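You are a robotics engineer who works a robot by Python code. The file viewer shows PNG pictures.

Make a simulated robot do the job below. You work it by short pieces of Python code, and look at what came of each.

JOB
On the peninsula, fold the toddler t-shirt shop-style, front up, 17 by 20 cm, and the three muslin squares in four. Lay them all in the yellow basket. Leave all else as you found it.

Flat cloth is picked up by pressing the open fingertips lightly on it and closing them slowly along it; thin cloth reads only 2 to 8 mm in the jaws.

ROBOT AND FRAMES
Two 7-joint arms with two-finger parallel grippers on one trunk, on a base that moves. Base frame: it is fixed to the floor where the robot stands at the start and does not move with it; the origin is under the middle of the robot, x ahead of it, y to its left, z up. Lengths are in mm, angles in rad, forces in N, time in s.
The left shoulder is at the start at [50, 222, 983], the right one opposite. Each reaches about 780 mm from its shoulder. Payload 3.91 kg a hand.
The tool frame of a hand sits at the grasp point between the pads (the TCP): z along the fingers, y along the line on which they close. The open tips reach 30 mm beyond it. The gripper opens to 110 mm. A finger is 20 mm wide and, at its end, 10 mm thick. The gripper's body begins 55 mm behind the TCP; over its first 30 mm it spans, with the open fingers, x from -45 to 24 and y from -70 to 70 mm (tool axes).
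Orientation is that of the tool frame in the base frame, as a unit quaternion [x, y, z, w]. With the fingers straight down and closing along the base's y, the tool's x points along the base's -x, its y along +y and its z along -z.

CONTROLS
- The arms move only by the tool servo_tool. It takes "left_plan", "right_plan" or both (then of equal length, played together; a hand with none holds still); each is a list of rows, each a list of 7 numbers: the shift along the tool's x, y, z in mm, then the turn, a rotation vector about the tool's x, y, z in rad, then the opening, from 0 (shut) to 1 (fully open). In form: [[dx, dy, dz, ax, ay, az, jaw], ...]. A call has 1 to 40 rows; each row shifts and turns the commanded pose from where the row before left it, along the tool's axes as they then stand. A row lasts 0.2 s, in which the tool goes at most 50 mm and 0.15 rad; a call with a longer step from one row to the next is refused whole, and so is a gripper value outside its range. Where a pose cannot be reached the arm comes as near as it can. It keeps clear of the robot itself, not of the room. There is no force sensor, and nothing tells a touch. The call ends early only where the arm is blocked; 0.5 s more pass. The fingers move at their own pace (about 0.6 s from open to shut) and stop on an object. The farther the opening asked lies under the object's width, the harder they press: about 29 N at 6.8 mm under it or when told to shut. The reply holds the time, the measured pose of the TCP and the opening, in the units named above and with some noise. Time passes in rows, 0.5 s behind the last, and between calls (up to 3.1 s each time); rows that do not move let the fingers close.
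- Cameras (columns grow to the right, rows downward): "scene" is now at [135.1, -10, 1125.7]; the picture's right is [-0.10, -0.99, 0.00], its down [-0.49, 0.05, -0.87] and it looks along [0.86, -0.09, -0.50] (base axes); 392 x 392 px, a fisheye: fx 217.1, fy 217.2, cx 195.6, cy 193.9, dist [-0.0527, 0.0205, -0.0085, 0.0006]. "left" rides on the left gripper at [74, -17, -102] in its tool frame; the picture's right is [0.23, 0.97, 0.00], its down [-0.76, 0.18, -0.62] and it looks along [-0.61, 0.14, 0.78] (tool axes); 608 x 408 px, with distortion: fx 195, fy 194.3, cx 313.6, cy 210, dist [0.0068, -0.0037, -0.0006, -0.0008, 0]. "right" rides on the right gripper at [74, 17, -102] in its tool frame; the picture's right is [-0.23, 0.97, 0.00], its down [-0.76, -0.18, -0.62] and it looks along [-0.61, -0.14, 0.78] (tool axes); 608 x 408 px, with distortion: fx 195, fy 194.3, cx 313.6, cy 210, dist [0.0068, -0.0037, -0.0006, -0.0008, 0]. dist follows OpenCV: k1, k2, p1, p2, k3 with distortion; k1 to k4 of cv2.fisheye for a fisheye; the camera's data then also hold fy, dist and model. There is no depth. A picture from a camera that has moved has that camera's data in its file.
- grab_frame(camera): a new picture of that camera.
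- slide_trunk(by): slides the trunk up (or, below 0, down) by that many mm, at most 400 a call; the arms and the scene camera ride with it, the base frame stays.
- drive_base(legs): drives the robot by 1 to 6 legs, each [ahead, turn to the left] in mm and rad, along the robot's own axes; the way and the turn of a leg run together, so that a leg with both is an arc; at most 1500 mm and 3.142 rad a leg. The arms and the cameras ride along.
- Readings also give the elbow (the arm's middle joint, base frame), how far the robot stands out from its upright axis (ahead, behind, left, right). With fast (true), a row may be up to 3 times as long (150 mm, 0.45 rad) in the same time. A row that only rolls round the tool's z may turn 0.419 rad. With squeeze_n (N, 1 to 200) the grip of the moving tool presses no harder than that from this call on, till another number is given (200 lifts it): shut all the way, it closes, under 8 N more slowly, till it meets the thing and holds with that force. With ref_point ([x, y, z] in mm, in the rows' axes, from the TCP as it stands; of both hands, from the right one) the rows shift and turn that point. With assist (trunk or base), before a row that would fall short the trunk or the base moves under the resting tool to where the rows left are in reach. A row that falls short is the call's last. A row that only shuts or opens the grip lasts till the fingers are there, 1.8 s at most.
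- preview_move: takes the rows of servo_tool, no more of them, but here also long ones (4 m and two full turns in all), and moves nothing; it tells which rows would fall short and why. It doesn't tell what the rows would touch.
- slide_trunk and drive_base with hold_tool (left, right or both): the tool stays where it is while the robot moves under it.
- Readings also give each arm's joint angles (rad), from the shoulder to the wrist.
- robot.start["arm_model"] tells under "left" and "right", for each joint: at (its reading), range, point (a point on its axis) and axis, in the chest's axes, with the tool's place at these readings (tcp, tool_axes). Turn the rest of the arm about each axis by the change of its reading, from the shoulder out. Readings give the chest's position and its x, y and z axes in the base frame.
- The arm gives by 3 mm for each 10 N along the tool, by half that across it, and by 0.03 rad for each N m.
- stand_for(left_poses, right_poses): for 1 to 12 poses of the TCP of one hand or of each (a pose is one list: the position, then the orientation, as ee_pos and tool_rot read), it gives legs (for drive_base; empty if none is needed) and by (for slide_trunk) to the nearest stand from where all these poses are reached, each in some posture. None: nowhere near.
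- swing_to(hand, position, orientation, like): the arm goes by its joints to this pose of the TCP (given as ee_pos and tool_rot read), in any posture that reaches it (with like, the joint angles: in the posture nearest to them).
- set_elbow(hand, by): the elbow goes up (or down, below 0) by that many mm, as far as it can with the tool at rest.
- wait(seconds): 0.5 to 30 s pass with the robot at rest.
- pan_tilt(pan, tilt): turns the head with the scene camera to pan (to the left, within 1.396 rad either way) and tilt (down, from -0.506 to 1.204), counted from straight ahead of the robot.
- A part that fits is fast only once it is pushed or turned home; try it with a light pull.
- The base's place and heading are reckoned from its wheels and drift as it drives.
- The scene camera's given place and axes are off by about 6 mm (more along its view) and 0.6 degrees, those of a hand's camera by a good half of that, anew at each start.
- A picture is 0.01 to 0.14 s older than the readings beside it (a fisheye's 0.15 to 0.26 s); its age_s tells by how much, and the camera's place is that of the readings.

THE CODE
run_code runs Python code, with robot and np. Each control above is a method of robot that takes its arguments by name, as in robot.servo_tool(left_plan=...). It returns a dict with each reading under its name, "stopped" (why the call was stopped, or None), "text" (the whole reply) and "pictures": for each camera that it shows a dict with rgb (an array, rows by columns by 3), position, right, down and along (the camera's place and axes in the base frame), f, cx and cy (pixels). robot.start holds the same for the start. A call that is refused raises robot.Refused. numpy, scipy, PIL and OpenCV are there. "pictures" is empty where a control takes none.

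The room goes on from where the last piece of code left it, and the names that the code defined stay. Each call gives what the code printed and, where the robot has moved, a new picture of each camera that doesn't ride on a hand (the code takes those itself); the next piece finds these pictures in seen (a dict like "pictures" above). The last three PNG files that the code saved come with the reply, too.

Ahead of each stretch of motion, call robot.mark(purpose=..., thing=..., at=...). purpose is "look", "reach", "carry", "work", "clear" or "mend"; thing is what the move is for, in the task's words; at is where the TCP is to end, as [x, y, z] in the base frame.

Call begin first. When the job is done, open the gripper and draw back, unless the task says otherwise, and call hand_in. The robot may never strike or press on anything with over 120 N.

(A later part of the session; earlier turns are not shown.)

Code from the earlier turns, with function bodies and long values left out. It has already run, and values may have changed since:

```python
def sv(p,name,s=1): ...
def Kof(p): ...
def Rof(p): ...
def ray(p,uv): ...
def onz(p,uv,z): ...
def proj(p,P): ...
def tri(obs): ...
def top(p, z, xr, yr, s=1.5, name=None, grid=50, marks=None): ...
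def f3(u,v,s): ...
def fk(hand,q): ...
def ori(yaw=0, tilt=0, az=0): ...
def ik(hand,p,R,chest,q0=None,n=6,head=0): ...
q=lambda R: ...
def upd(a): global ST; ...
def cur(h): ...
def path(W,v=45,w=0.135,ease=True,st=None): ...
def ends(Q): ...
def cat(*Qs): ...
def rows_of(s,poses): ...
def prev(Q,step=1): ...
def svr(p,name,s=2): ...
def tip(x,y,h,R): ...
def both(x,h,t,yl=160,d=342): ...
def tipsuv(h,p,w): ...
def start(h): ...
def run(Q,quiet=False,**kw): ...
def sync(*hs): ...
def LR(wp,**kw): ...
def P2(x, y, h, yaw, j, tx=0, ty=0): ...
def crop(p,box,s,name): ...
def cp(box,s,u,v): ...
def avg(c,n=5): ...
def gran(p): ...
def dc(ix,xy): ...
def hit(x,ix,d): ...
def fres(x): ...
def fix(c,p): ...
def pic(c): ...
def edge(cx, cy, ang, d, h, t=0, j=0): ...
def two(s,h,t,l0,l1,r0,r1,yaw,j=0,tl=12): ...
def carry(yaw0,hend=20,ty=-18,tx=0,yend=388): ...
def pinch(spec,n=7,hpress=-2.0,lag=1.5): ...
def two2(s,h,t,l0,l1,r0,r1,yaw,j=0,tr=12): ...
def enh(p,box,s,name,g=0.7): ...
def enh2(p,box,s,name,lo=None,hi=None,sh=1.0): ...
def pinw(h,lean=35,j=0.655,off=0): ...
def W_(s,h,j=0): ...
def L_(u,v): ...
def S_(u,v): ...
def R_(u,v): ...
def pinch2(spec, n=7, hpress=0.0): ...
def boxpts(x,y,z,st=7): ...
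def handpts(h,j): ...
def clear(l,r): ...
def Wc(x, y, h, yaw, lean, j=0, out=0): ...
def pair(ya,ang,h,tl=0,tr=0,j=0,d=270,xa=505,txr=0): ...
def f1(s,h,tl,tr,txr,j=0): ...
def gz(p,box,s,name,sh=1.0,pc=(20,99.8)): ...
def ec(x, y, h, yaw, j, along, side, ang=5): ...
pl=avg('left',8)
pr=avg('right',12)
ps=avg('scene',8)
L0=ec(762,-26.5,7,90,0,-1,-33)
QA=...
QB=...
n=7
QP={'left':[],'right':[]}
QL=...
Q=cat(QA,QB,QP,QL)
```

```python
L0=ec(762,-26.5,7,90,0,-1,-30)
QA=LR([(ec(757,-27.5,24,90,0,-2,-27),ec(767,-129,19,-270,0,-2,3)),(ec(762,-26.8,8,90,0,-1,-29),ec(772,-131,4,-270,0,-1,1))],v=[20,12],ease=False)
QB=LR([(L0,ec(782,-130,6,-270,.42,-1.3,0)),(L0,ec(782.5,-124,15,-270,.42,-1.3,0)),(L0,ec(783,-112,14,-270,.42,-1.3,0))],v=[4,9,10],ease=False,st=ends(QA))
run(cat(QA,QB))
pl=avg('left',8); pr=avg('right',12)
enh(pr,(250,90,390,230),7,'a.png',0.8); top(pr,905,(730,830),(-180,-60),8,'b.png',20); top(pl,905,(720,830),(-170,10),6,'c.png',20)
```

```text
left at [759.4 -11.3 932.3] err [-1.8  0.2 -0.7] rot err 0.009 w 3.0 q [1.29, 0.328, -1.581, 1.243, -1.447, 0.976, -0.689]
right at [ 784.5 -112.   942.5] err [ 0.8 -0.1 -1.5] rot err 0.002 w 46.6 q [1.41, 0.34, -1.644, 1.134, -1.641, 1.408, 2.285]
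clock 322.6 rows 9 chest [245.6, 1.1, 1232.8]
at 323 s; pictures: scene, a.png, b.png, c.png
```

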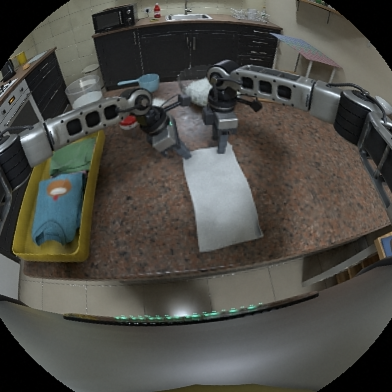

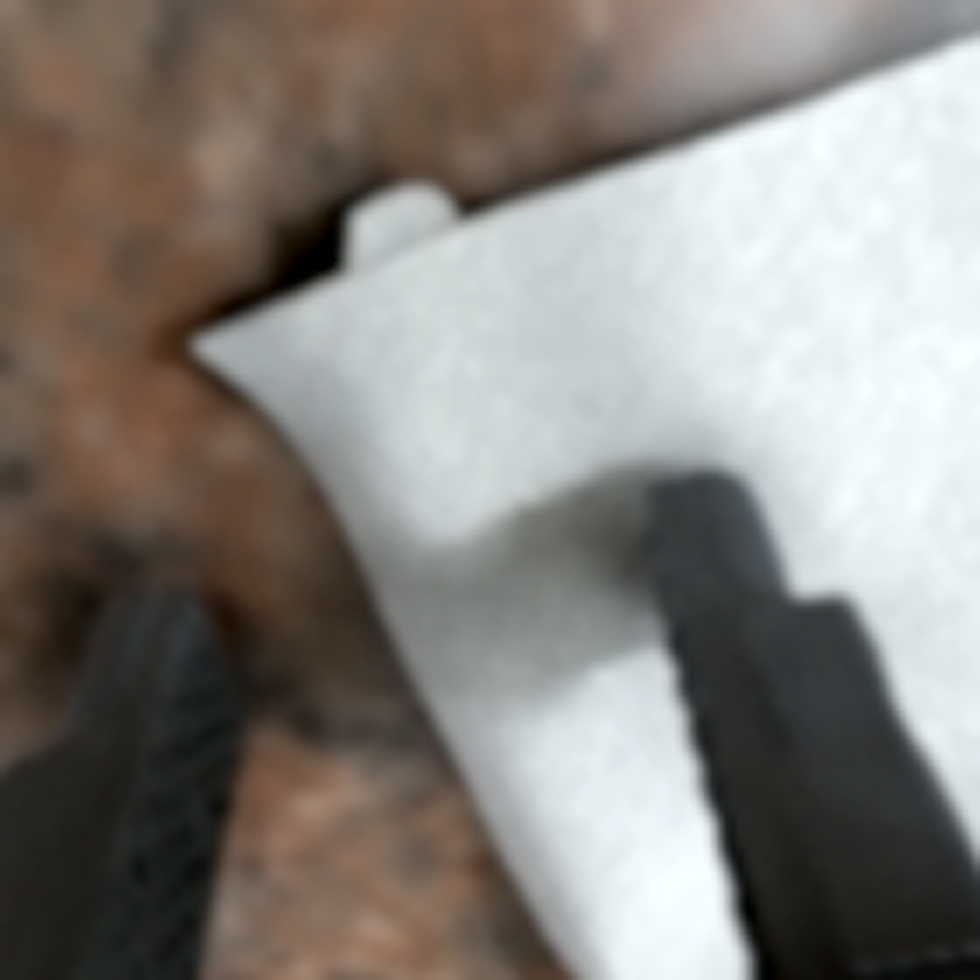

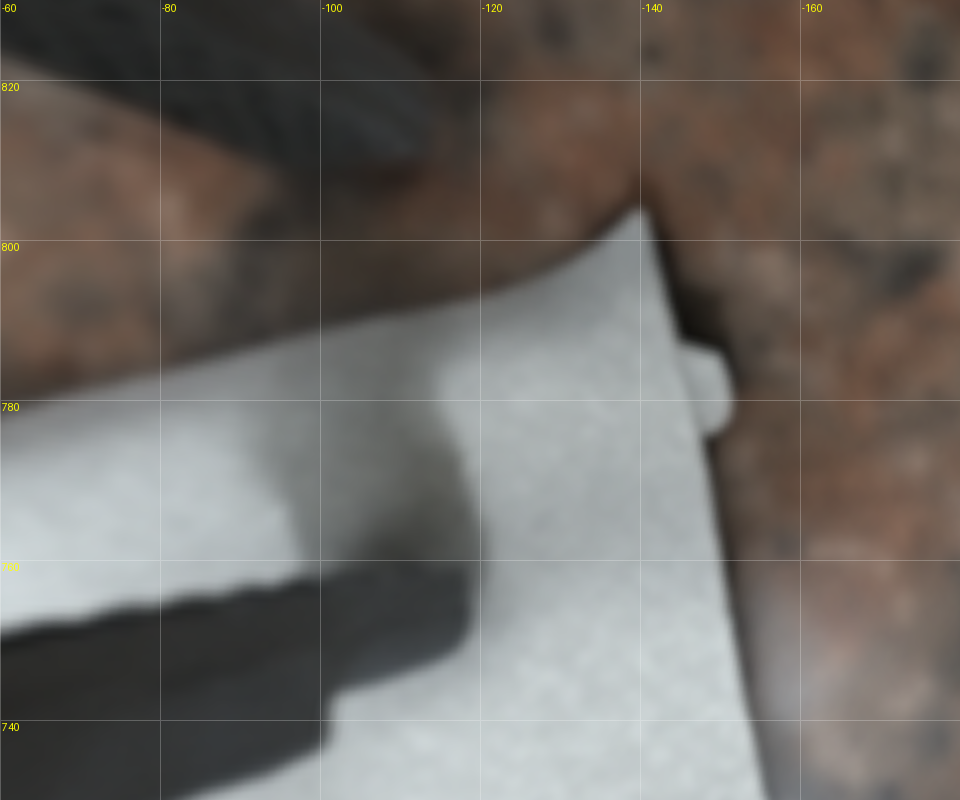

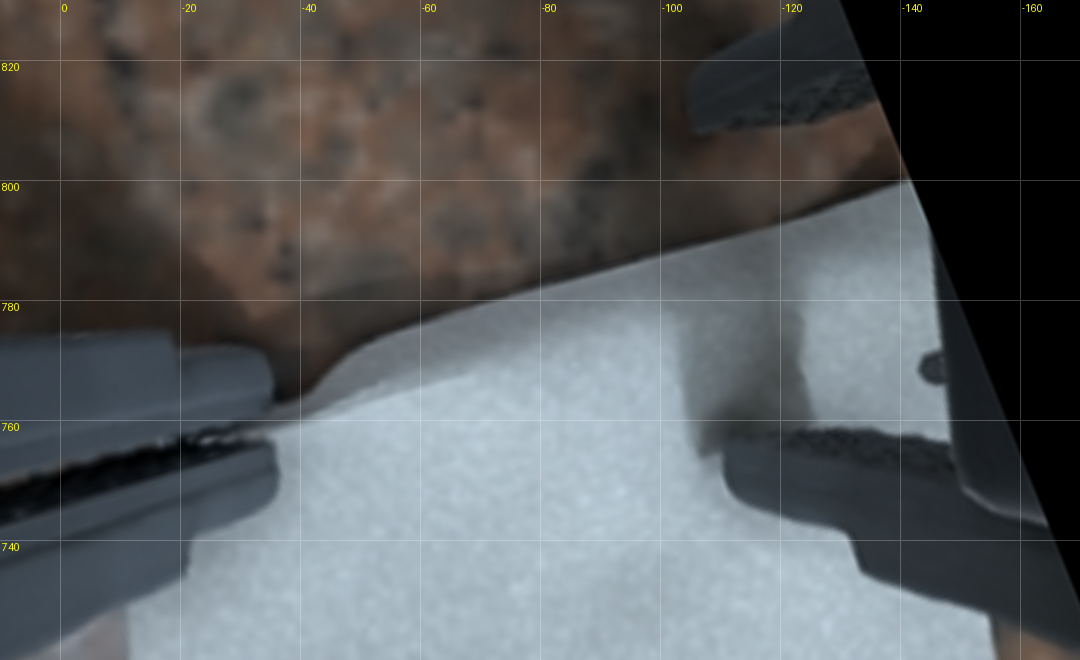

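```python
QB=LR([(L0,ec(785,-117,-1.5,-270,.42,-1.3,0))],v=8,ease=False)
n=7; QP={'left':[],'right':[]}
for i in range(1,n+3):
    s=min(1,i/n); sj=float(np.clip((i-0.4)/n,0,1)); e=.25*(i%2)
    QP['left'].append(ec(762,-26.5,7+e,90,0,-1,-30)); QP['right'].append(ec(785-16*s,-117-1.4*s,-1.5-e,-270,.42*(1-sj),-1.3-1.5*s**2,0))
QL=LR([(ec(759,-26.8,22,90,0,-2,-28),ec(766,-118.7,16,-270,0,-3,3)),(ec(746,-27.5,47,90,0,-2,-24),ec(753,-120,43,-270,0,-3,7))],v=[12,20],st=ends(QP))
Q=cat(QB,QP,QL); print(len(Q['left']),prev(Q)['text'][:100],min([clear(l,r)[0] for l,r in list(zip(Q['left'],Q['right']))[::2]]))
run(Q)
pl=avg('left',8); pr=avg('right',12); ps=avg('scene',8)
enh(pr,(270,100,370,230),8,'a.png',0.8); enh(pl,(285,0,385,200),6,'b.png',0.8)
top(ps,903,(460,820),(-220,40),3,'c.png',20)
```

```text
preview 16 rows, step 1 : every row is in reach
16 every row is in reach 14.8
left at [744.1 -15.  972.9] err [-1.9  0.3 -1.5] rot err 0.006 w 3.0 q [1.421, 0.316, -1.634, 1.335, -1.442, 1.082, -0.538]
right at [ 755.6 -122.9  971.8] err [ 0.7  0.6 -0.9] rot err 0.006 w 3.0 q [1.422, 0.497, -1.578, 1.34, -1.559, 1.422, 2.311]
clock 326.6 rows 16 chest [245.6, 1.2, 1232.9]
at 327 s; pictures: scene, a.png, b.png, c.png
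```

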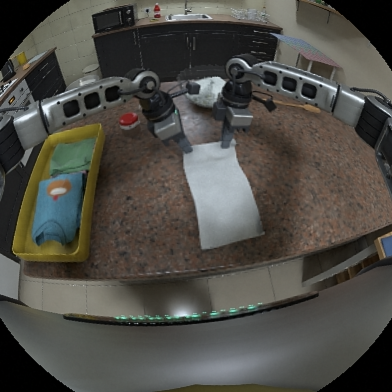

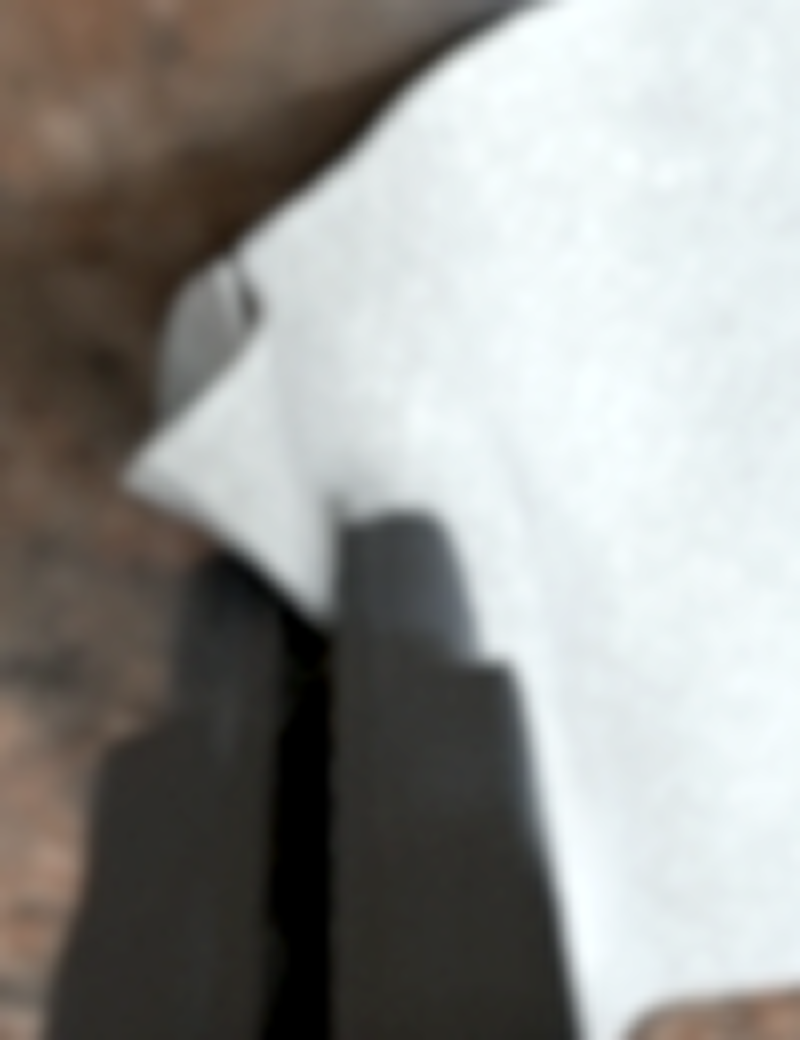

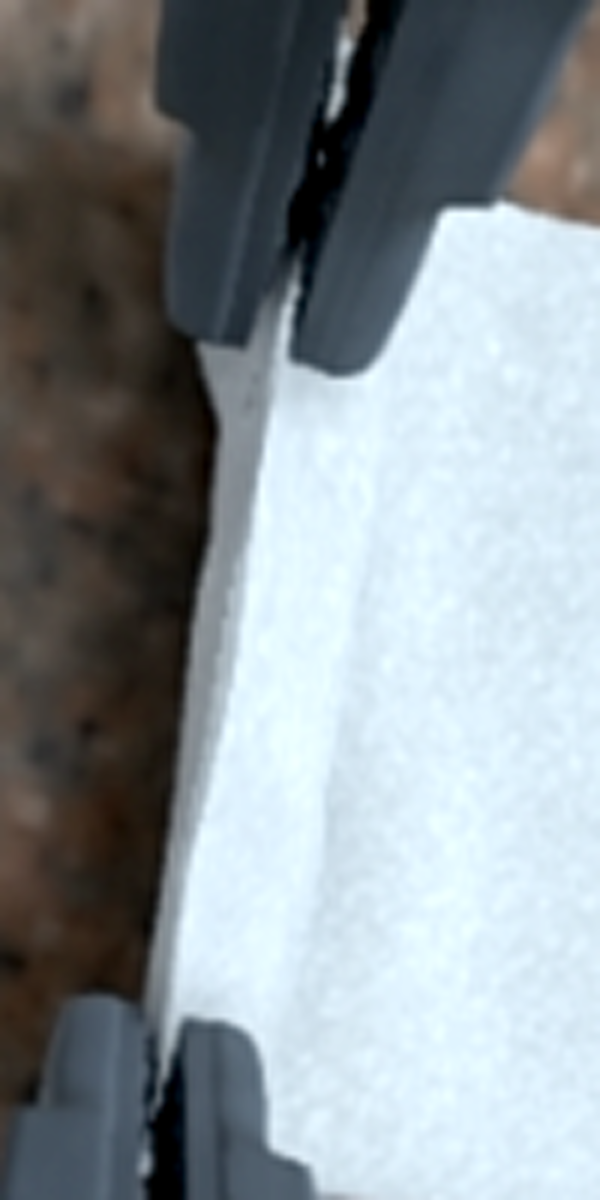

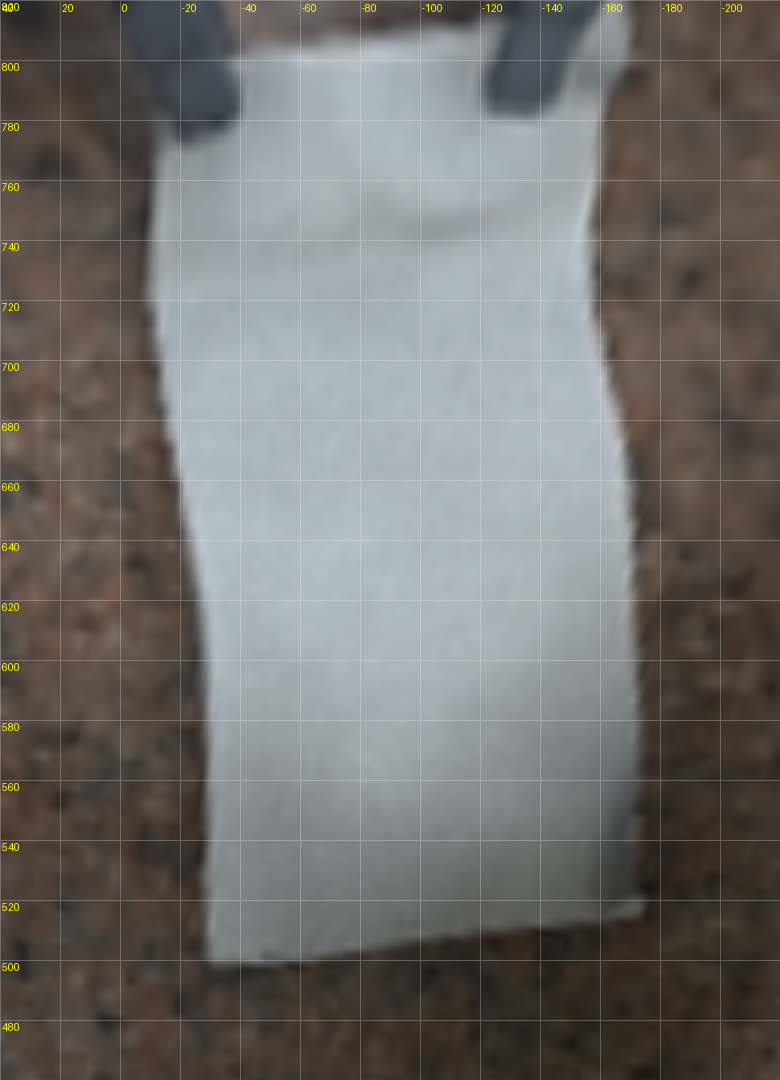

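```python
def f2(s,h,al,j=0,dx=0):
    l=np.array([746,-27.5])+s*(np.array([533,-45])-[746,-27.5]); r=np.array([753,-120])+s*(np.array([547,-137])-[753,-120])
    return ec(l[0]+dx,l[1]+dx*.09,h+3,90,j,al,-23),ec(r[0]+dx,r[1]+dx*.09,h,-270,j,al,7)
Q1=LR([f2(.16,72,-2),f2(.42,90,0),f2(.68,76,6),f2(.89,46,12),f2(1,22,15)],v=[32,34,34,28,18])
robot.mark(purpose='work',thing='white muslin square',at=Q1['right'][-1][0].round().tolist())
print(len(Q1['left']),prev(Q1)['text'][:200],min([clear(l,r)[0] for l,r in list(zip(Q1['left'],Q1['right']))[::2]])); run(Q1)
ps=avg('scene',8); pl=avg('left',8); pr=avg('right',8)
top(ps,906,(460,720),(-220,40),4,'a.png',20); top(pl,906,(460,720),(-220,40),4,'b.png',20); top(pr,906,(460,720),(-220,40),4,'c.png',20)
```

```text
preview 10 rows, step 1 : every row is in reach
10 every row is in reach 16.5
left at [522.3 -33.6 952. ] err [-2.   0.8  0.3] rot err 0.009 w 3.0 q [1.386, 0.309, -1.89, 2.286, -2.409, 1.236, 0.714]
right at [ 540.6 -141.3  949.4] err [ 1.  -0.1 -1.4] rot err 0.002 w 3.0 q [1.007, 0.96, -1.478, 2.477, -2.3, 1.431, 3.005]
clock 328.9 rows 10 chest [245.6, 1.2, 1233.4]
at 329 s; pictures: scene, a.png, b.png, c.png
```

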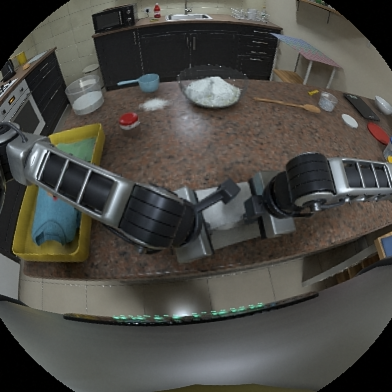

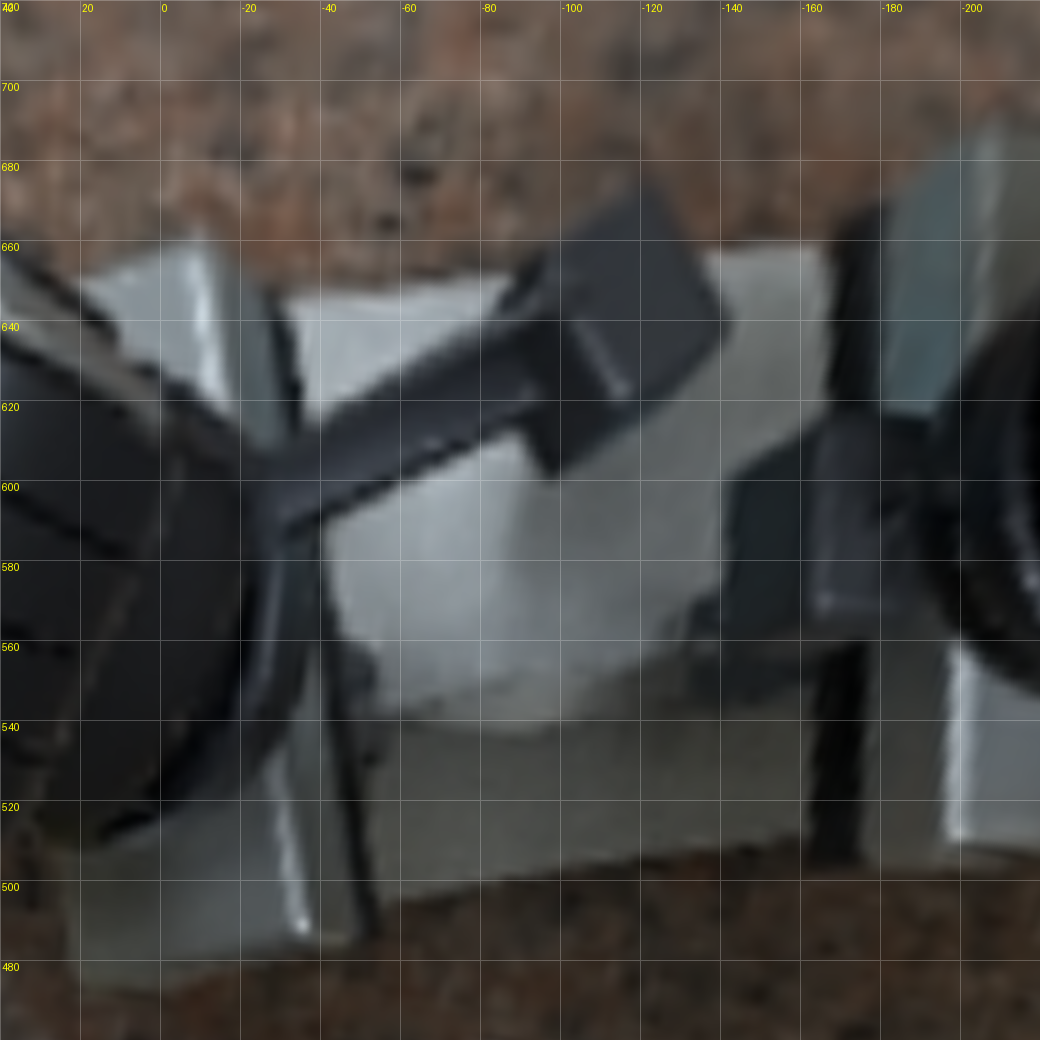

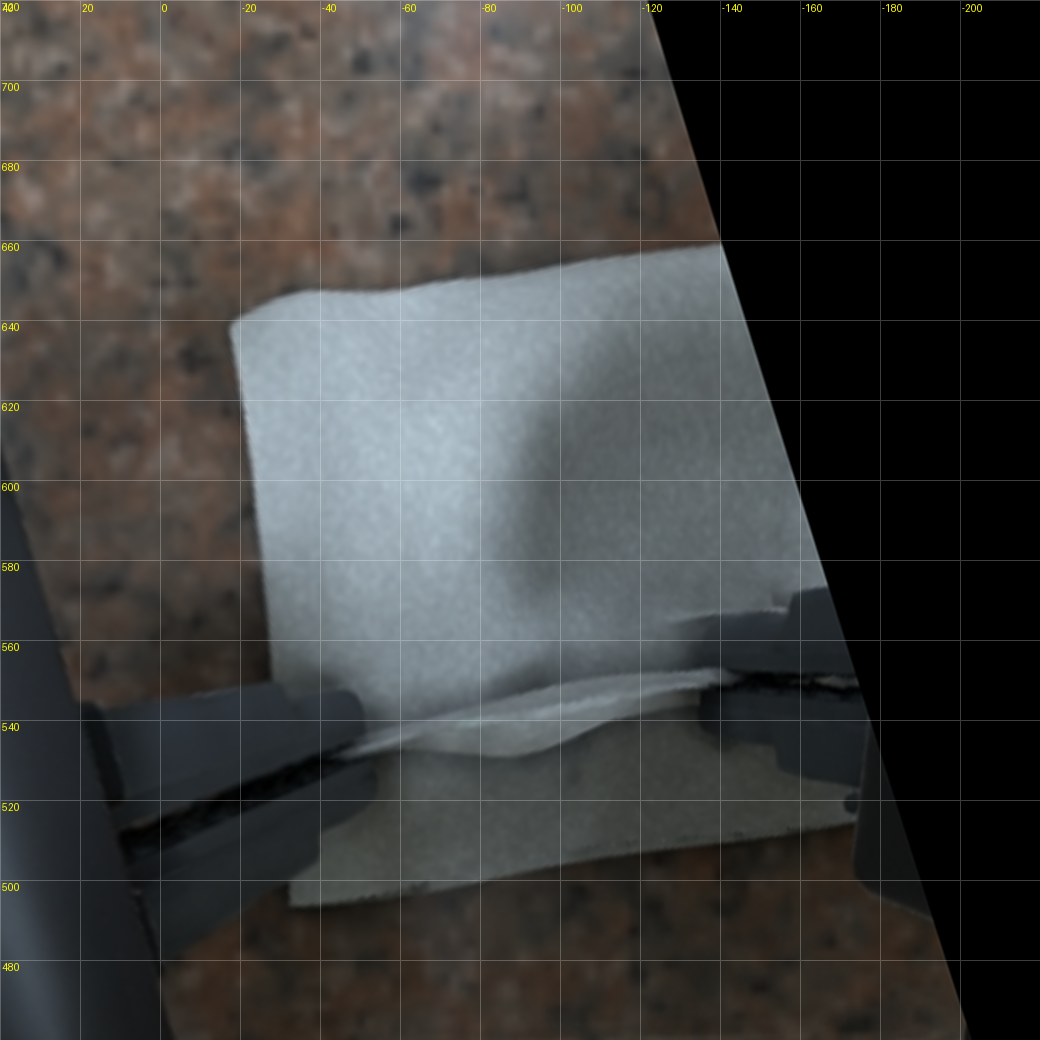

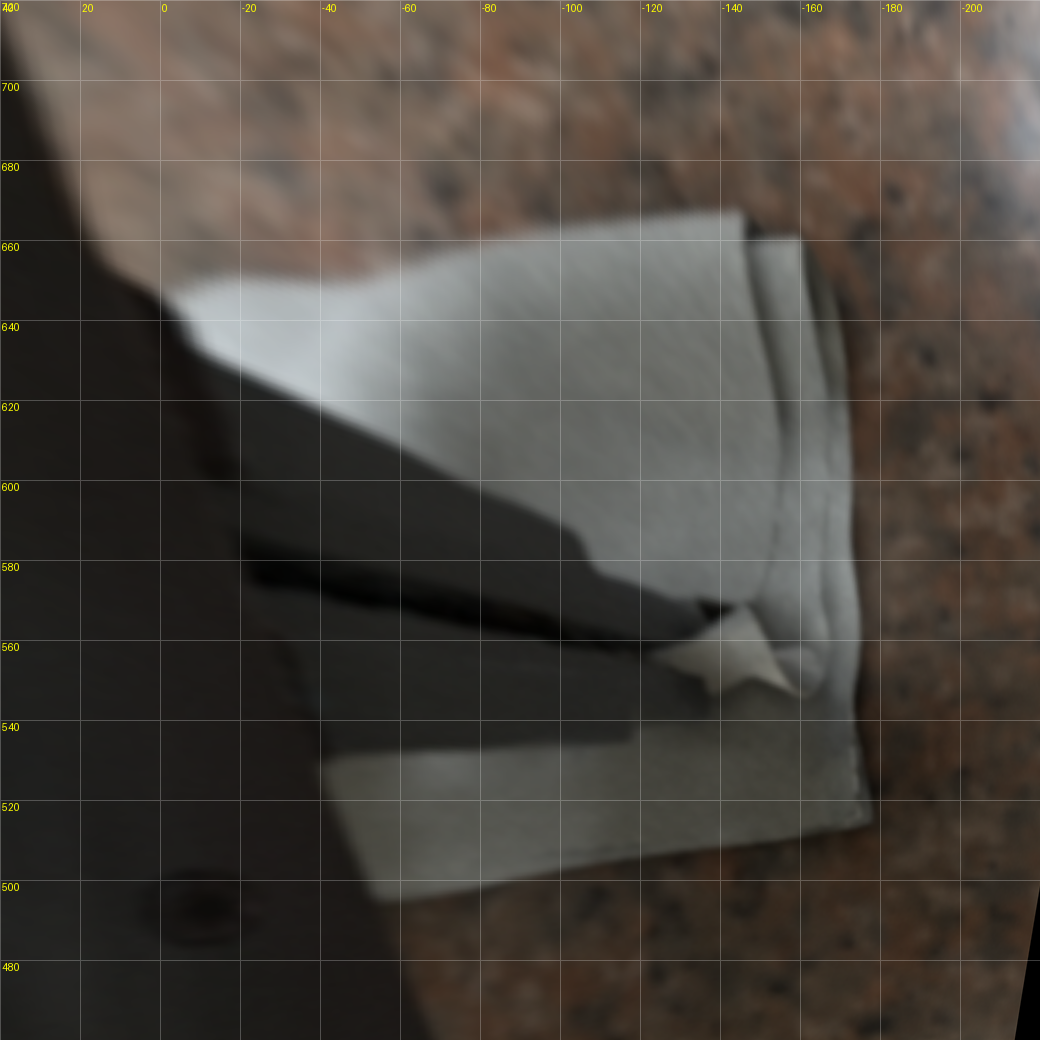

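```python
def f3_(h,al,j,dx): 
    l,r=f2(1,h,al,j,dx); return l,ec(547+dx,-139+dx*.09,h,-267,j,al,7)
Q1=LR([f3_(13,13,0,-4),f3_(12,8,.25,-18),f3_(17,3,.25,-31),f3_(11,0,.25,-43),f3_(3.2,-1,.25,-45),f3_(12,-1,.25,-48),
       (ec(505,-35,55,90,.3,0,-18),ec(515,-165,55,-258,.3,0,5))],v=[8,6,10,10,7,10,28],ease=False)
robot.mark(purpose='clear',thing='white muslin square',at=Q1['right'][-1][0].round().tolist())
Q2=LR([(ec(570,-50,85,90,.36,0,-7),P2(545,-255,105,-228,.4,0,0))],v=34,st=ends(Q1),w=0.145)
Q=cat(Q1,Q2); print(len(Q['left']),prev(Q)['text'][:300],min([clear(l,r)[0] for l,r in list(zip(Q['left'],Q['right']))[::2]]))
```

```text
preview 15 rows, step 1 : every row is in reach
15 every row is in reach 18.3
at 329 s; pictures: scene
```

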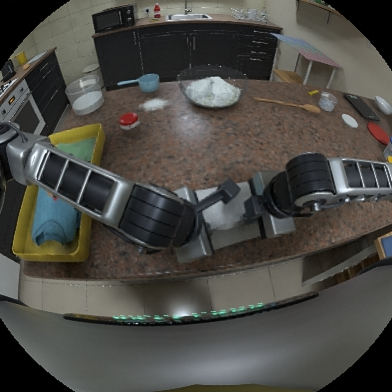

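```python
Q1=cat(LR([f3_(13,13,0,-4),f3_(12,8,.25,-18),f3_(17,3,.25,-31),f3_(11,0,.25,-43),f3_(2.8,-1,.25,-45)],v=[7,5,8,8,5],ease=False))
Q2=LR([f3_(12,-1,.25,-47),(ec(505,-35,55,90,.3,0,-18),ec(515,-165,55,-258,.3,0,5)),(ec(570,-50,85,90,.36,0,-7),P2(545,-255,105,-228,.4,0,0))],v=[7,28,34],st=ends(Q1),w=0.145)
Q=cat(Q1,Q2); print(len(Q['left']),prev(Q)['text'][:300]); run(Q)
ps=avg('scene',8); pl=avg('left',8); pr=avg('right',8)
top(pl,906,(460,720),(-220,40),4,'a.png',20); top(pr,906,(460,720),(-220,40),4,'b.png',20); sv(pl,'c.png',2)
```

```text
preview 17 rows, step 1 : every row is in reach
17 every row is in reach
left at [ 568.   -45.  1014.7] err [-1.7  1.4 -0.1] rot err 0.009 w 39.2 q [1.632, 0.199, -1.726, 1.927, -1.588, 1.297, 0.239]
right at [ 545.7 -255.4 1033.9] err [ 0.7 -0.4 -1.1] rot err 0.004 w 44.4 q [1.279, 1.283, -1.295, 2.389, -1.63, 1.627, 1.925]
clock 333.1 rows 17 chest [245.6, 1.1, 1233.0]
at 333 s; pictures: scene, a.png, b.png, c.png
```

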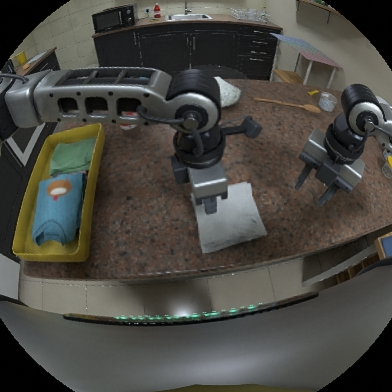

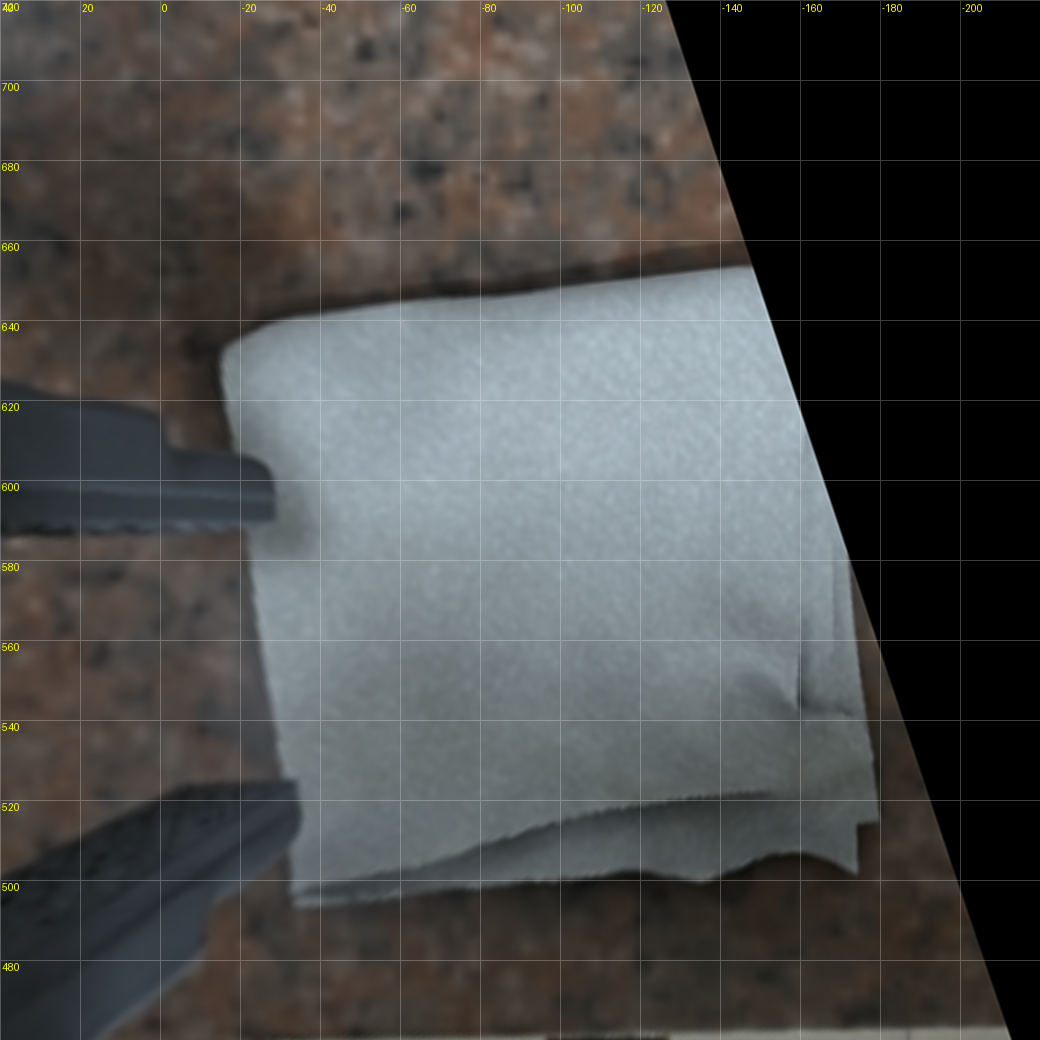

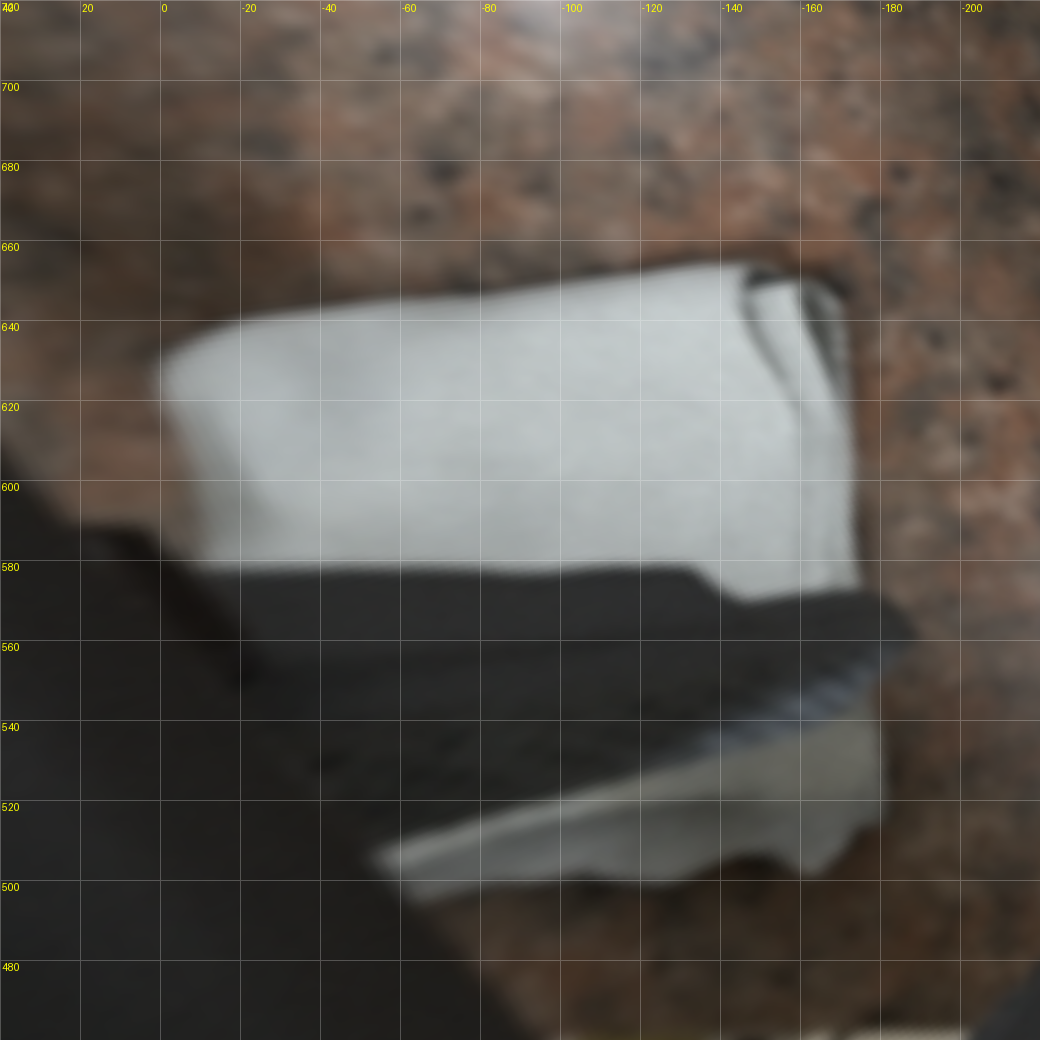

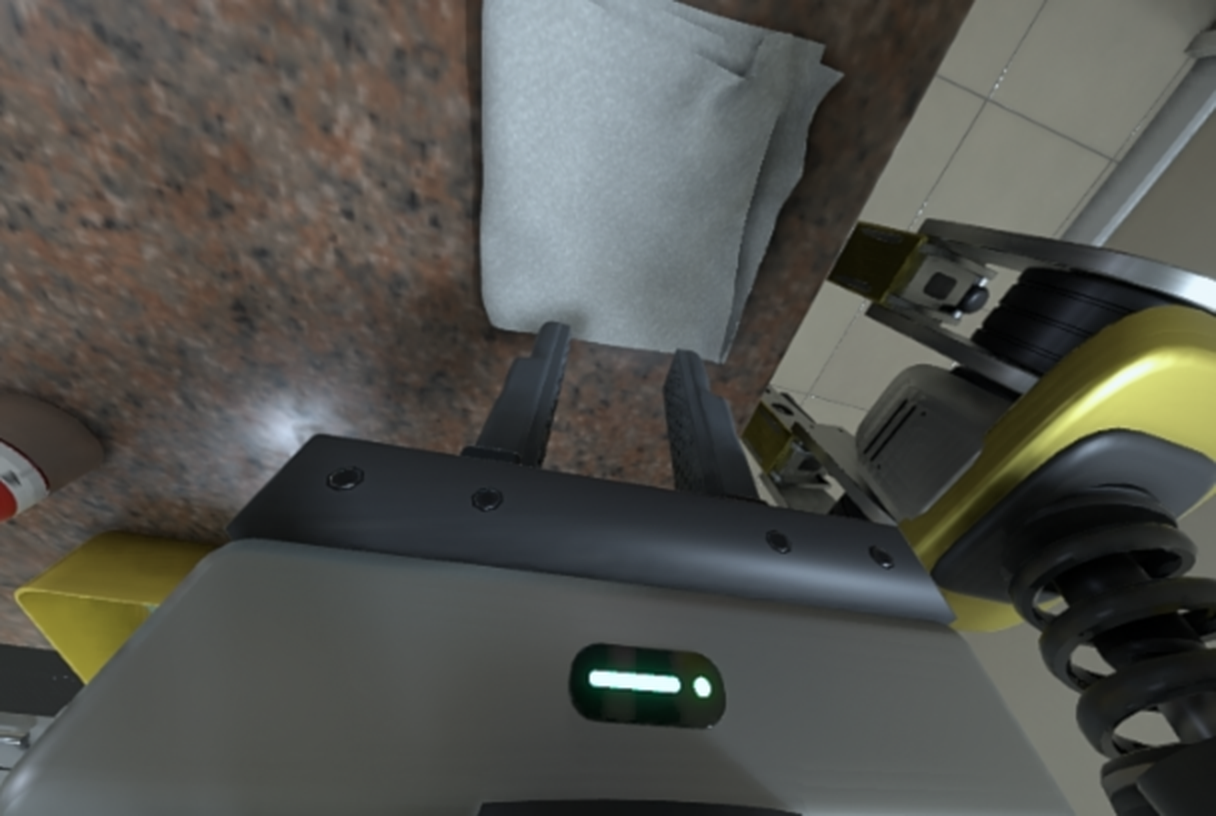

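```python
pl=avg('left',16); ps=avg('scene',16)
gz(pl,(320,0,430,100),10,'a.png',pc=(35,99.8)); gz(ps,(222,178,275,245),15,'b.png',pc=(35,99.8)); print(pl['position'])
```

```text
[ 586.54395786 -106.34494581 1128.91515378]
at 333 s; pictures: a.png, b.png
```

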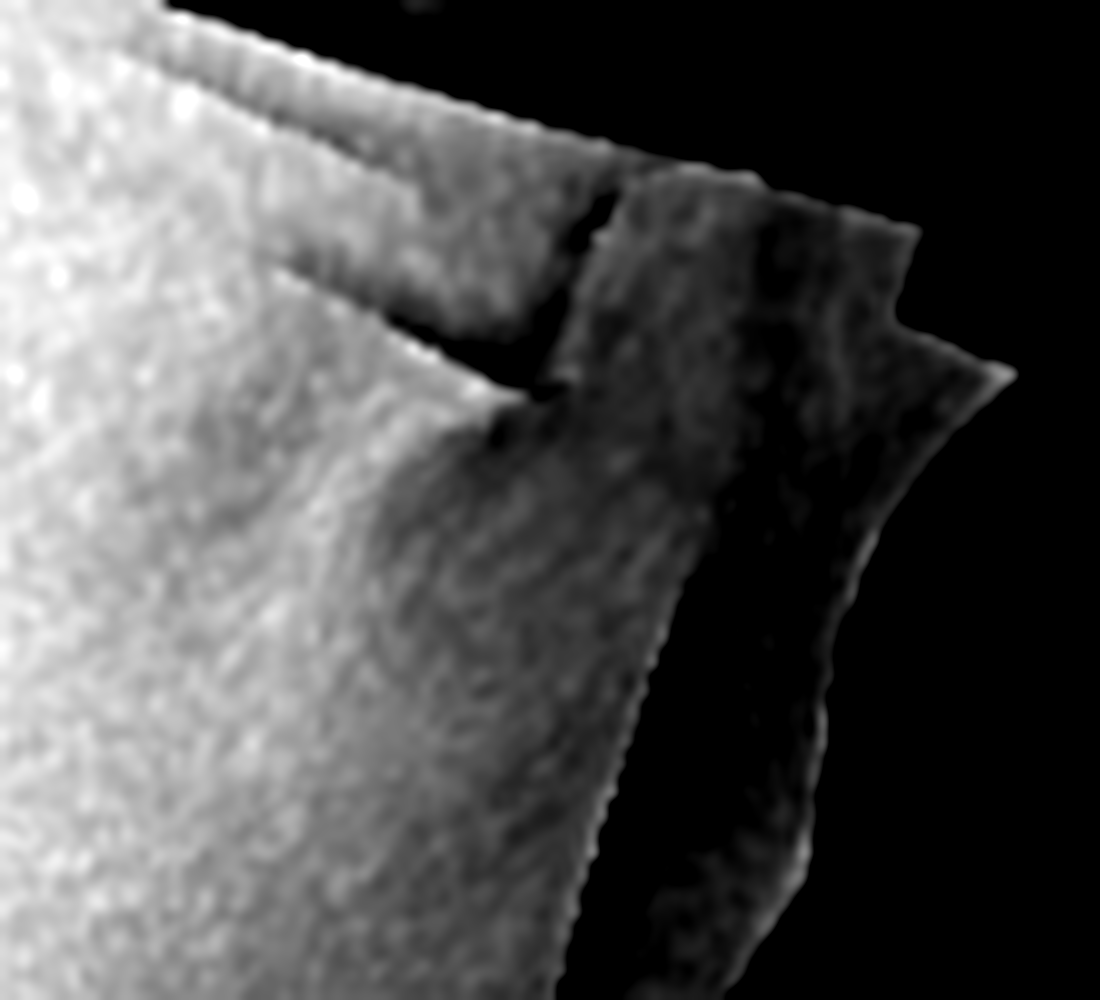

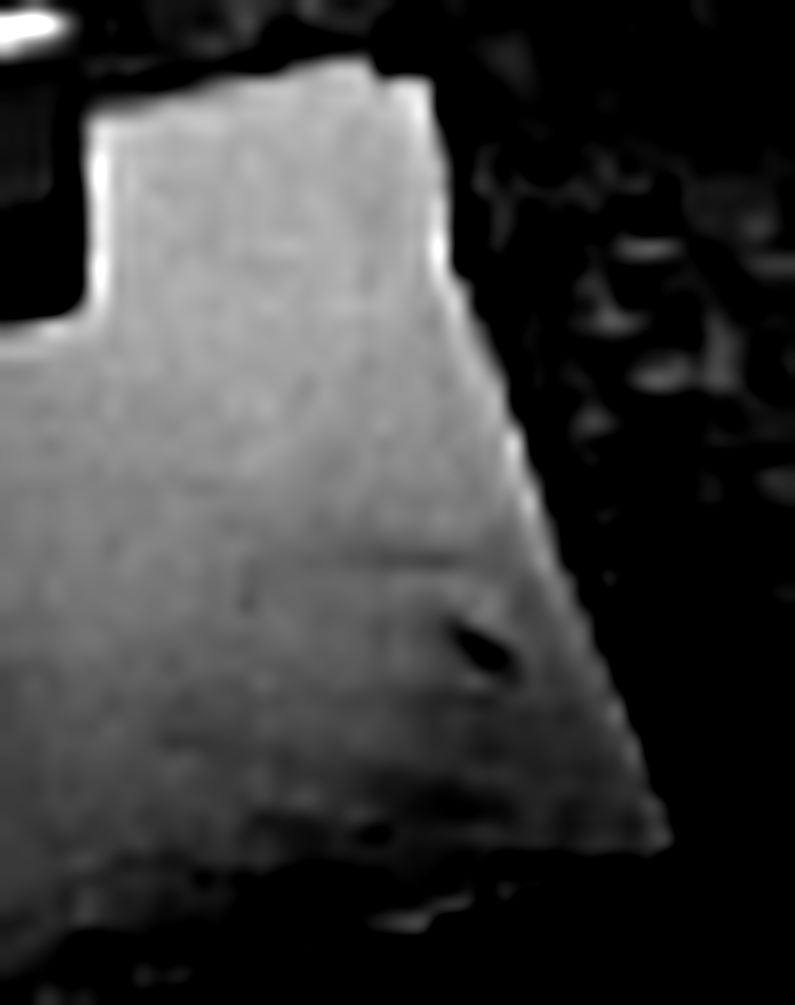

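```python
RP=P2(520,-400,170,-200,0.6)
QA=LR([(ec(530,-125,52,90,.4,0,-3),P2(535,-330,140,-214,.5)),(ec(508,-163,22,90,.4,0,0),P2(525,-380,162,-204,.57)),(ec(508,-163.5,0.8,90,.4,0,0),RP)],v=[42,32,9])
QB={'left':[ec(508-14*s,-163.5-1.2*s,0.8,90,.4,0,0) for s in (.2,.5,.8,1)]}; QB['right']=[RP]*4
QC=LR([(ec(494,-164.7,10,90,.4,0,0),RP),(ec(530,-145,50,90,.4,0,0),RP),(ec(605,-102,62,90,.42,0,0),RP),(ec(634,-90,48,90,.42,-1,0),RP)],v=[8,32,42,30],st=ends(QB))
Q=cat(QA,QB,QC); print(len(Q['left']),prev(Q)['text'][:300],min([clear(l,r)[0] for l,r in list(zip(Q['left'],Q['right']))[:8]]))
robot.mark(purpose='work',thing='white muslin square',at=QB['left'][-1][0].round().tolist())
run(cat(QA,QB))
robot.mark(purpose='reach',thing='white muslin square',at=ec(617,-91.5,-1.5,90,0,-1,0)[0].round().tolist())
run({'left':QC['left']})
ps=avg('scene',10); pl=avg('left',10)
top(pl,908,(460,720),(-220,40),4,'a.png',20); top(ps,906,(460,720),(-220,40),4,'b.png',20); sv(pl,'c.png',2)
p,R,_=cur('left'); print(R[:,1].round(4),R[:,0].round(4))
```

```text
preview 20 rows, step 1 : every row is in reach
20 every row is in reach 27.3
left at [ 493.1 -163.6  932.7] err [-0.9  1.1  1.9] rot err 0.006 w 44.4 q [1.47, -0.344, -1.868, 1.541, -1.663, 1.307, 0.426]
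right at [ 520.3 -399.8 1098. ] err [ 0.3  0.2 -2. ] rot err 0.003 w 65.9 q [1.339, 1.763, -1.152, 2.234, -1.419, 1.691, 0.836]
clock 335.8 rows 12 chest [245.5, 1.3, 1233.0]
left at [633.1 -88.8 976.8] err [-1.4  1.2 -1.2] rot err 0.009 w 46.6 q [1.55, -0.042, -1.766, 1.435, -1.541, 1.377, -0.014]
clock 338.0 rows 8 chest [245.6, 1.1, 1233.0]
[-0.9965 -0.0806  0.0225] [ 0.0805 -0.9967 -0.0037]
at 338 s; pictures: scene, a.png, b.png, c.png
```

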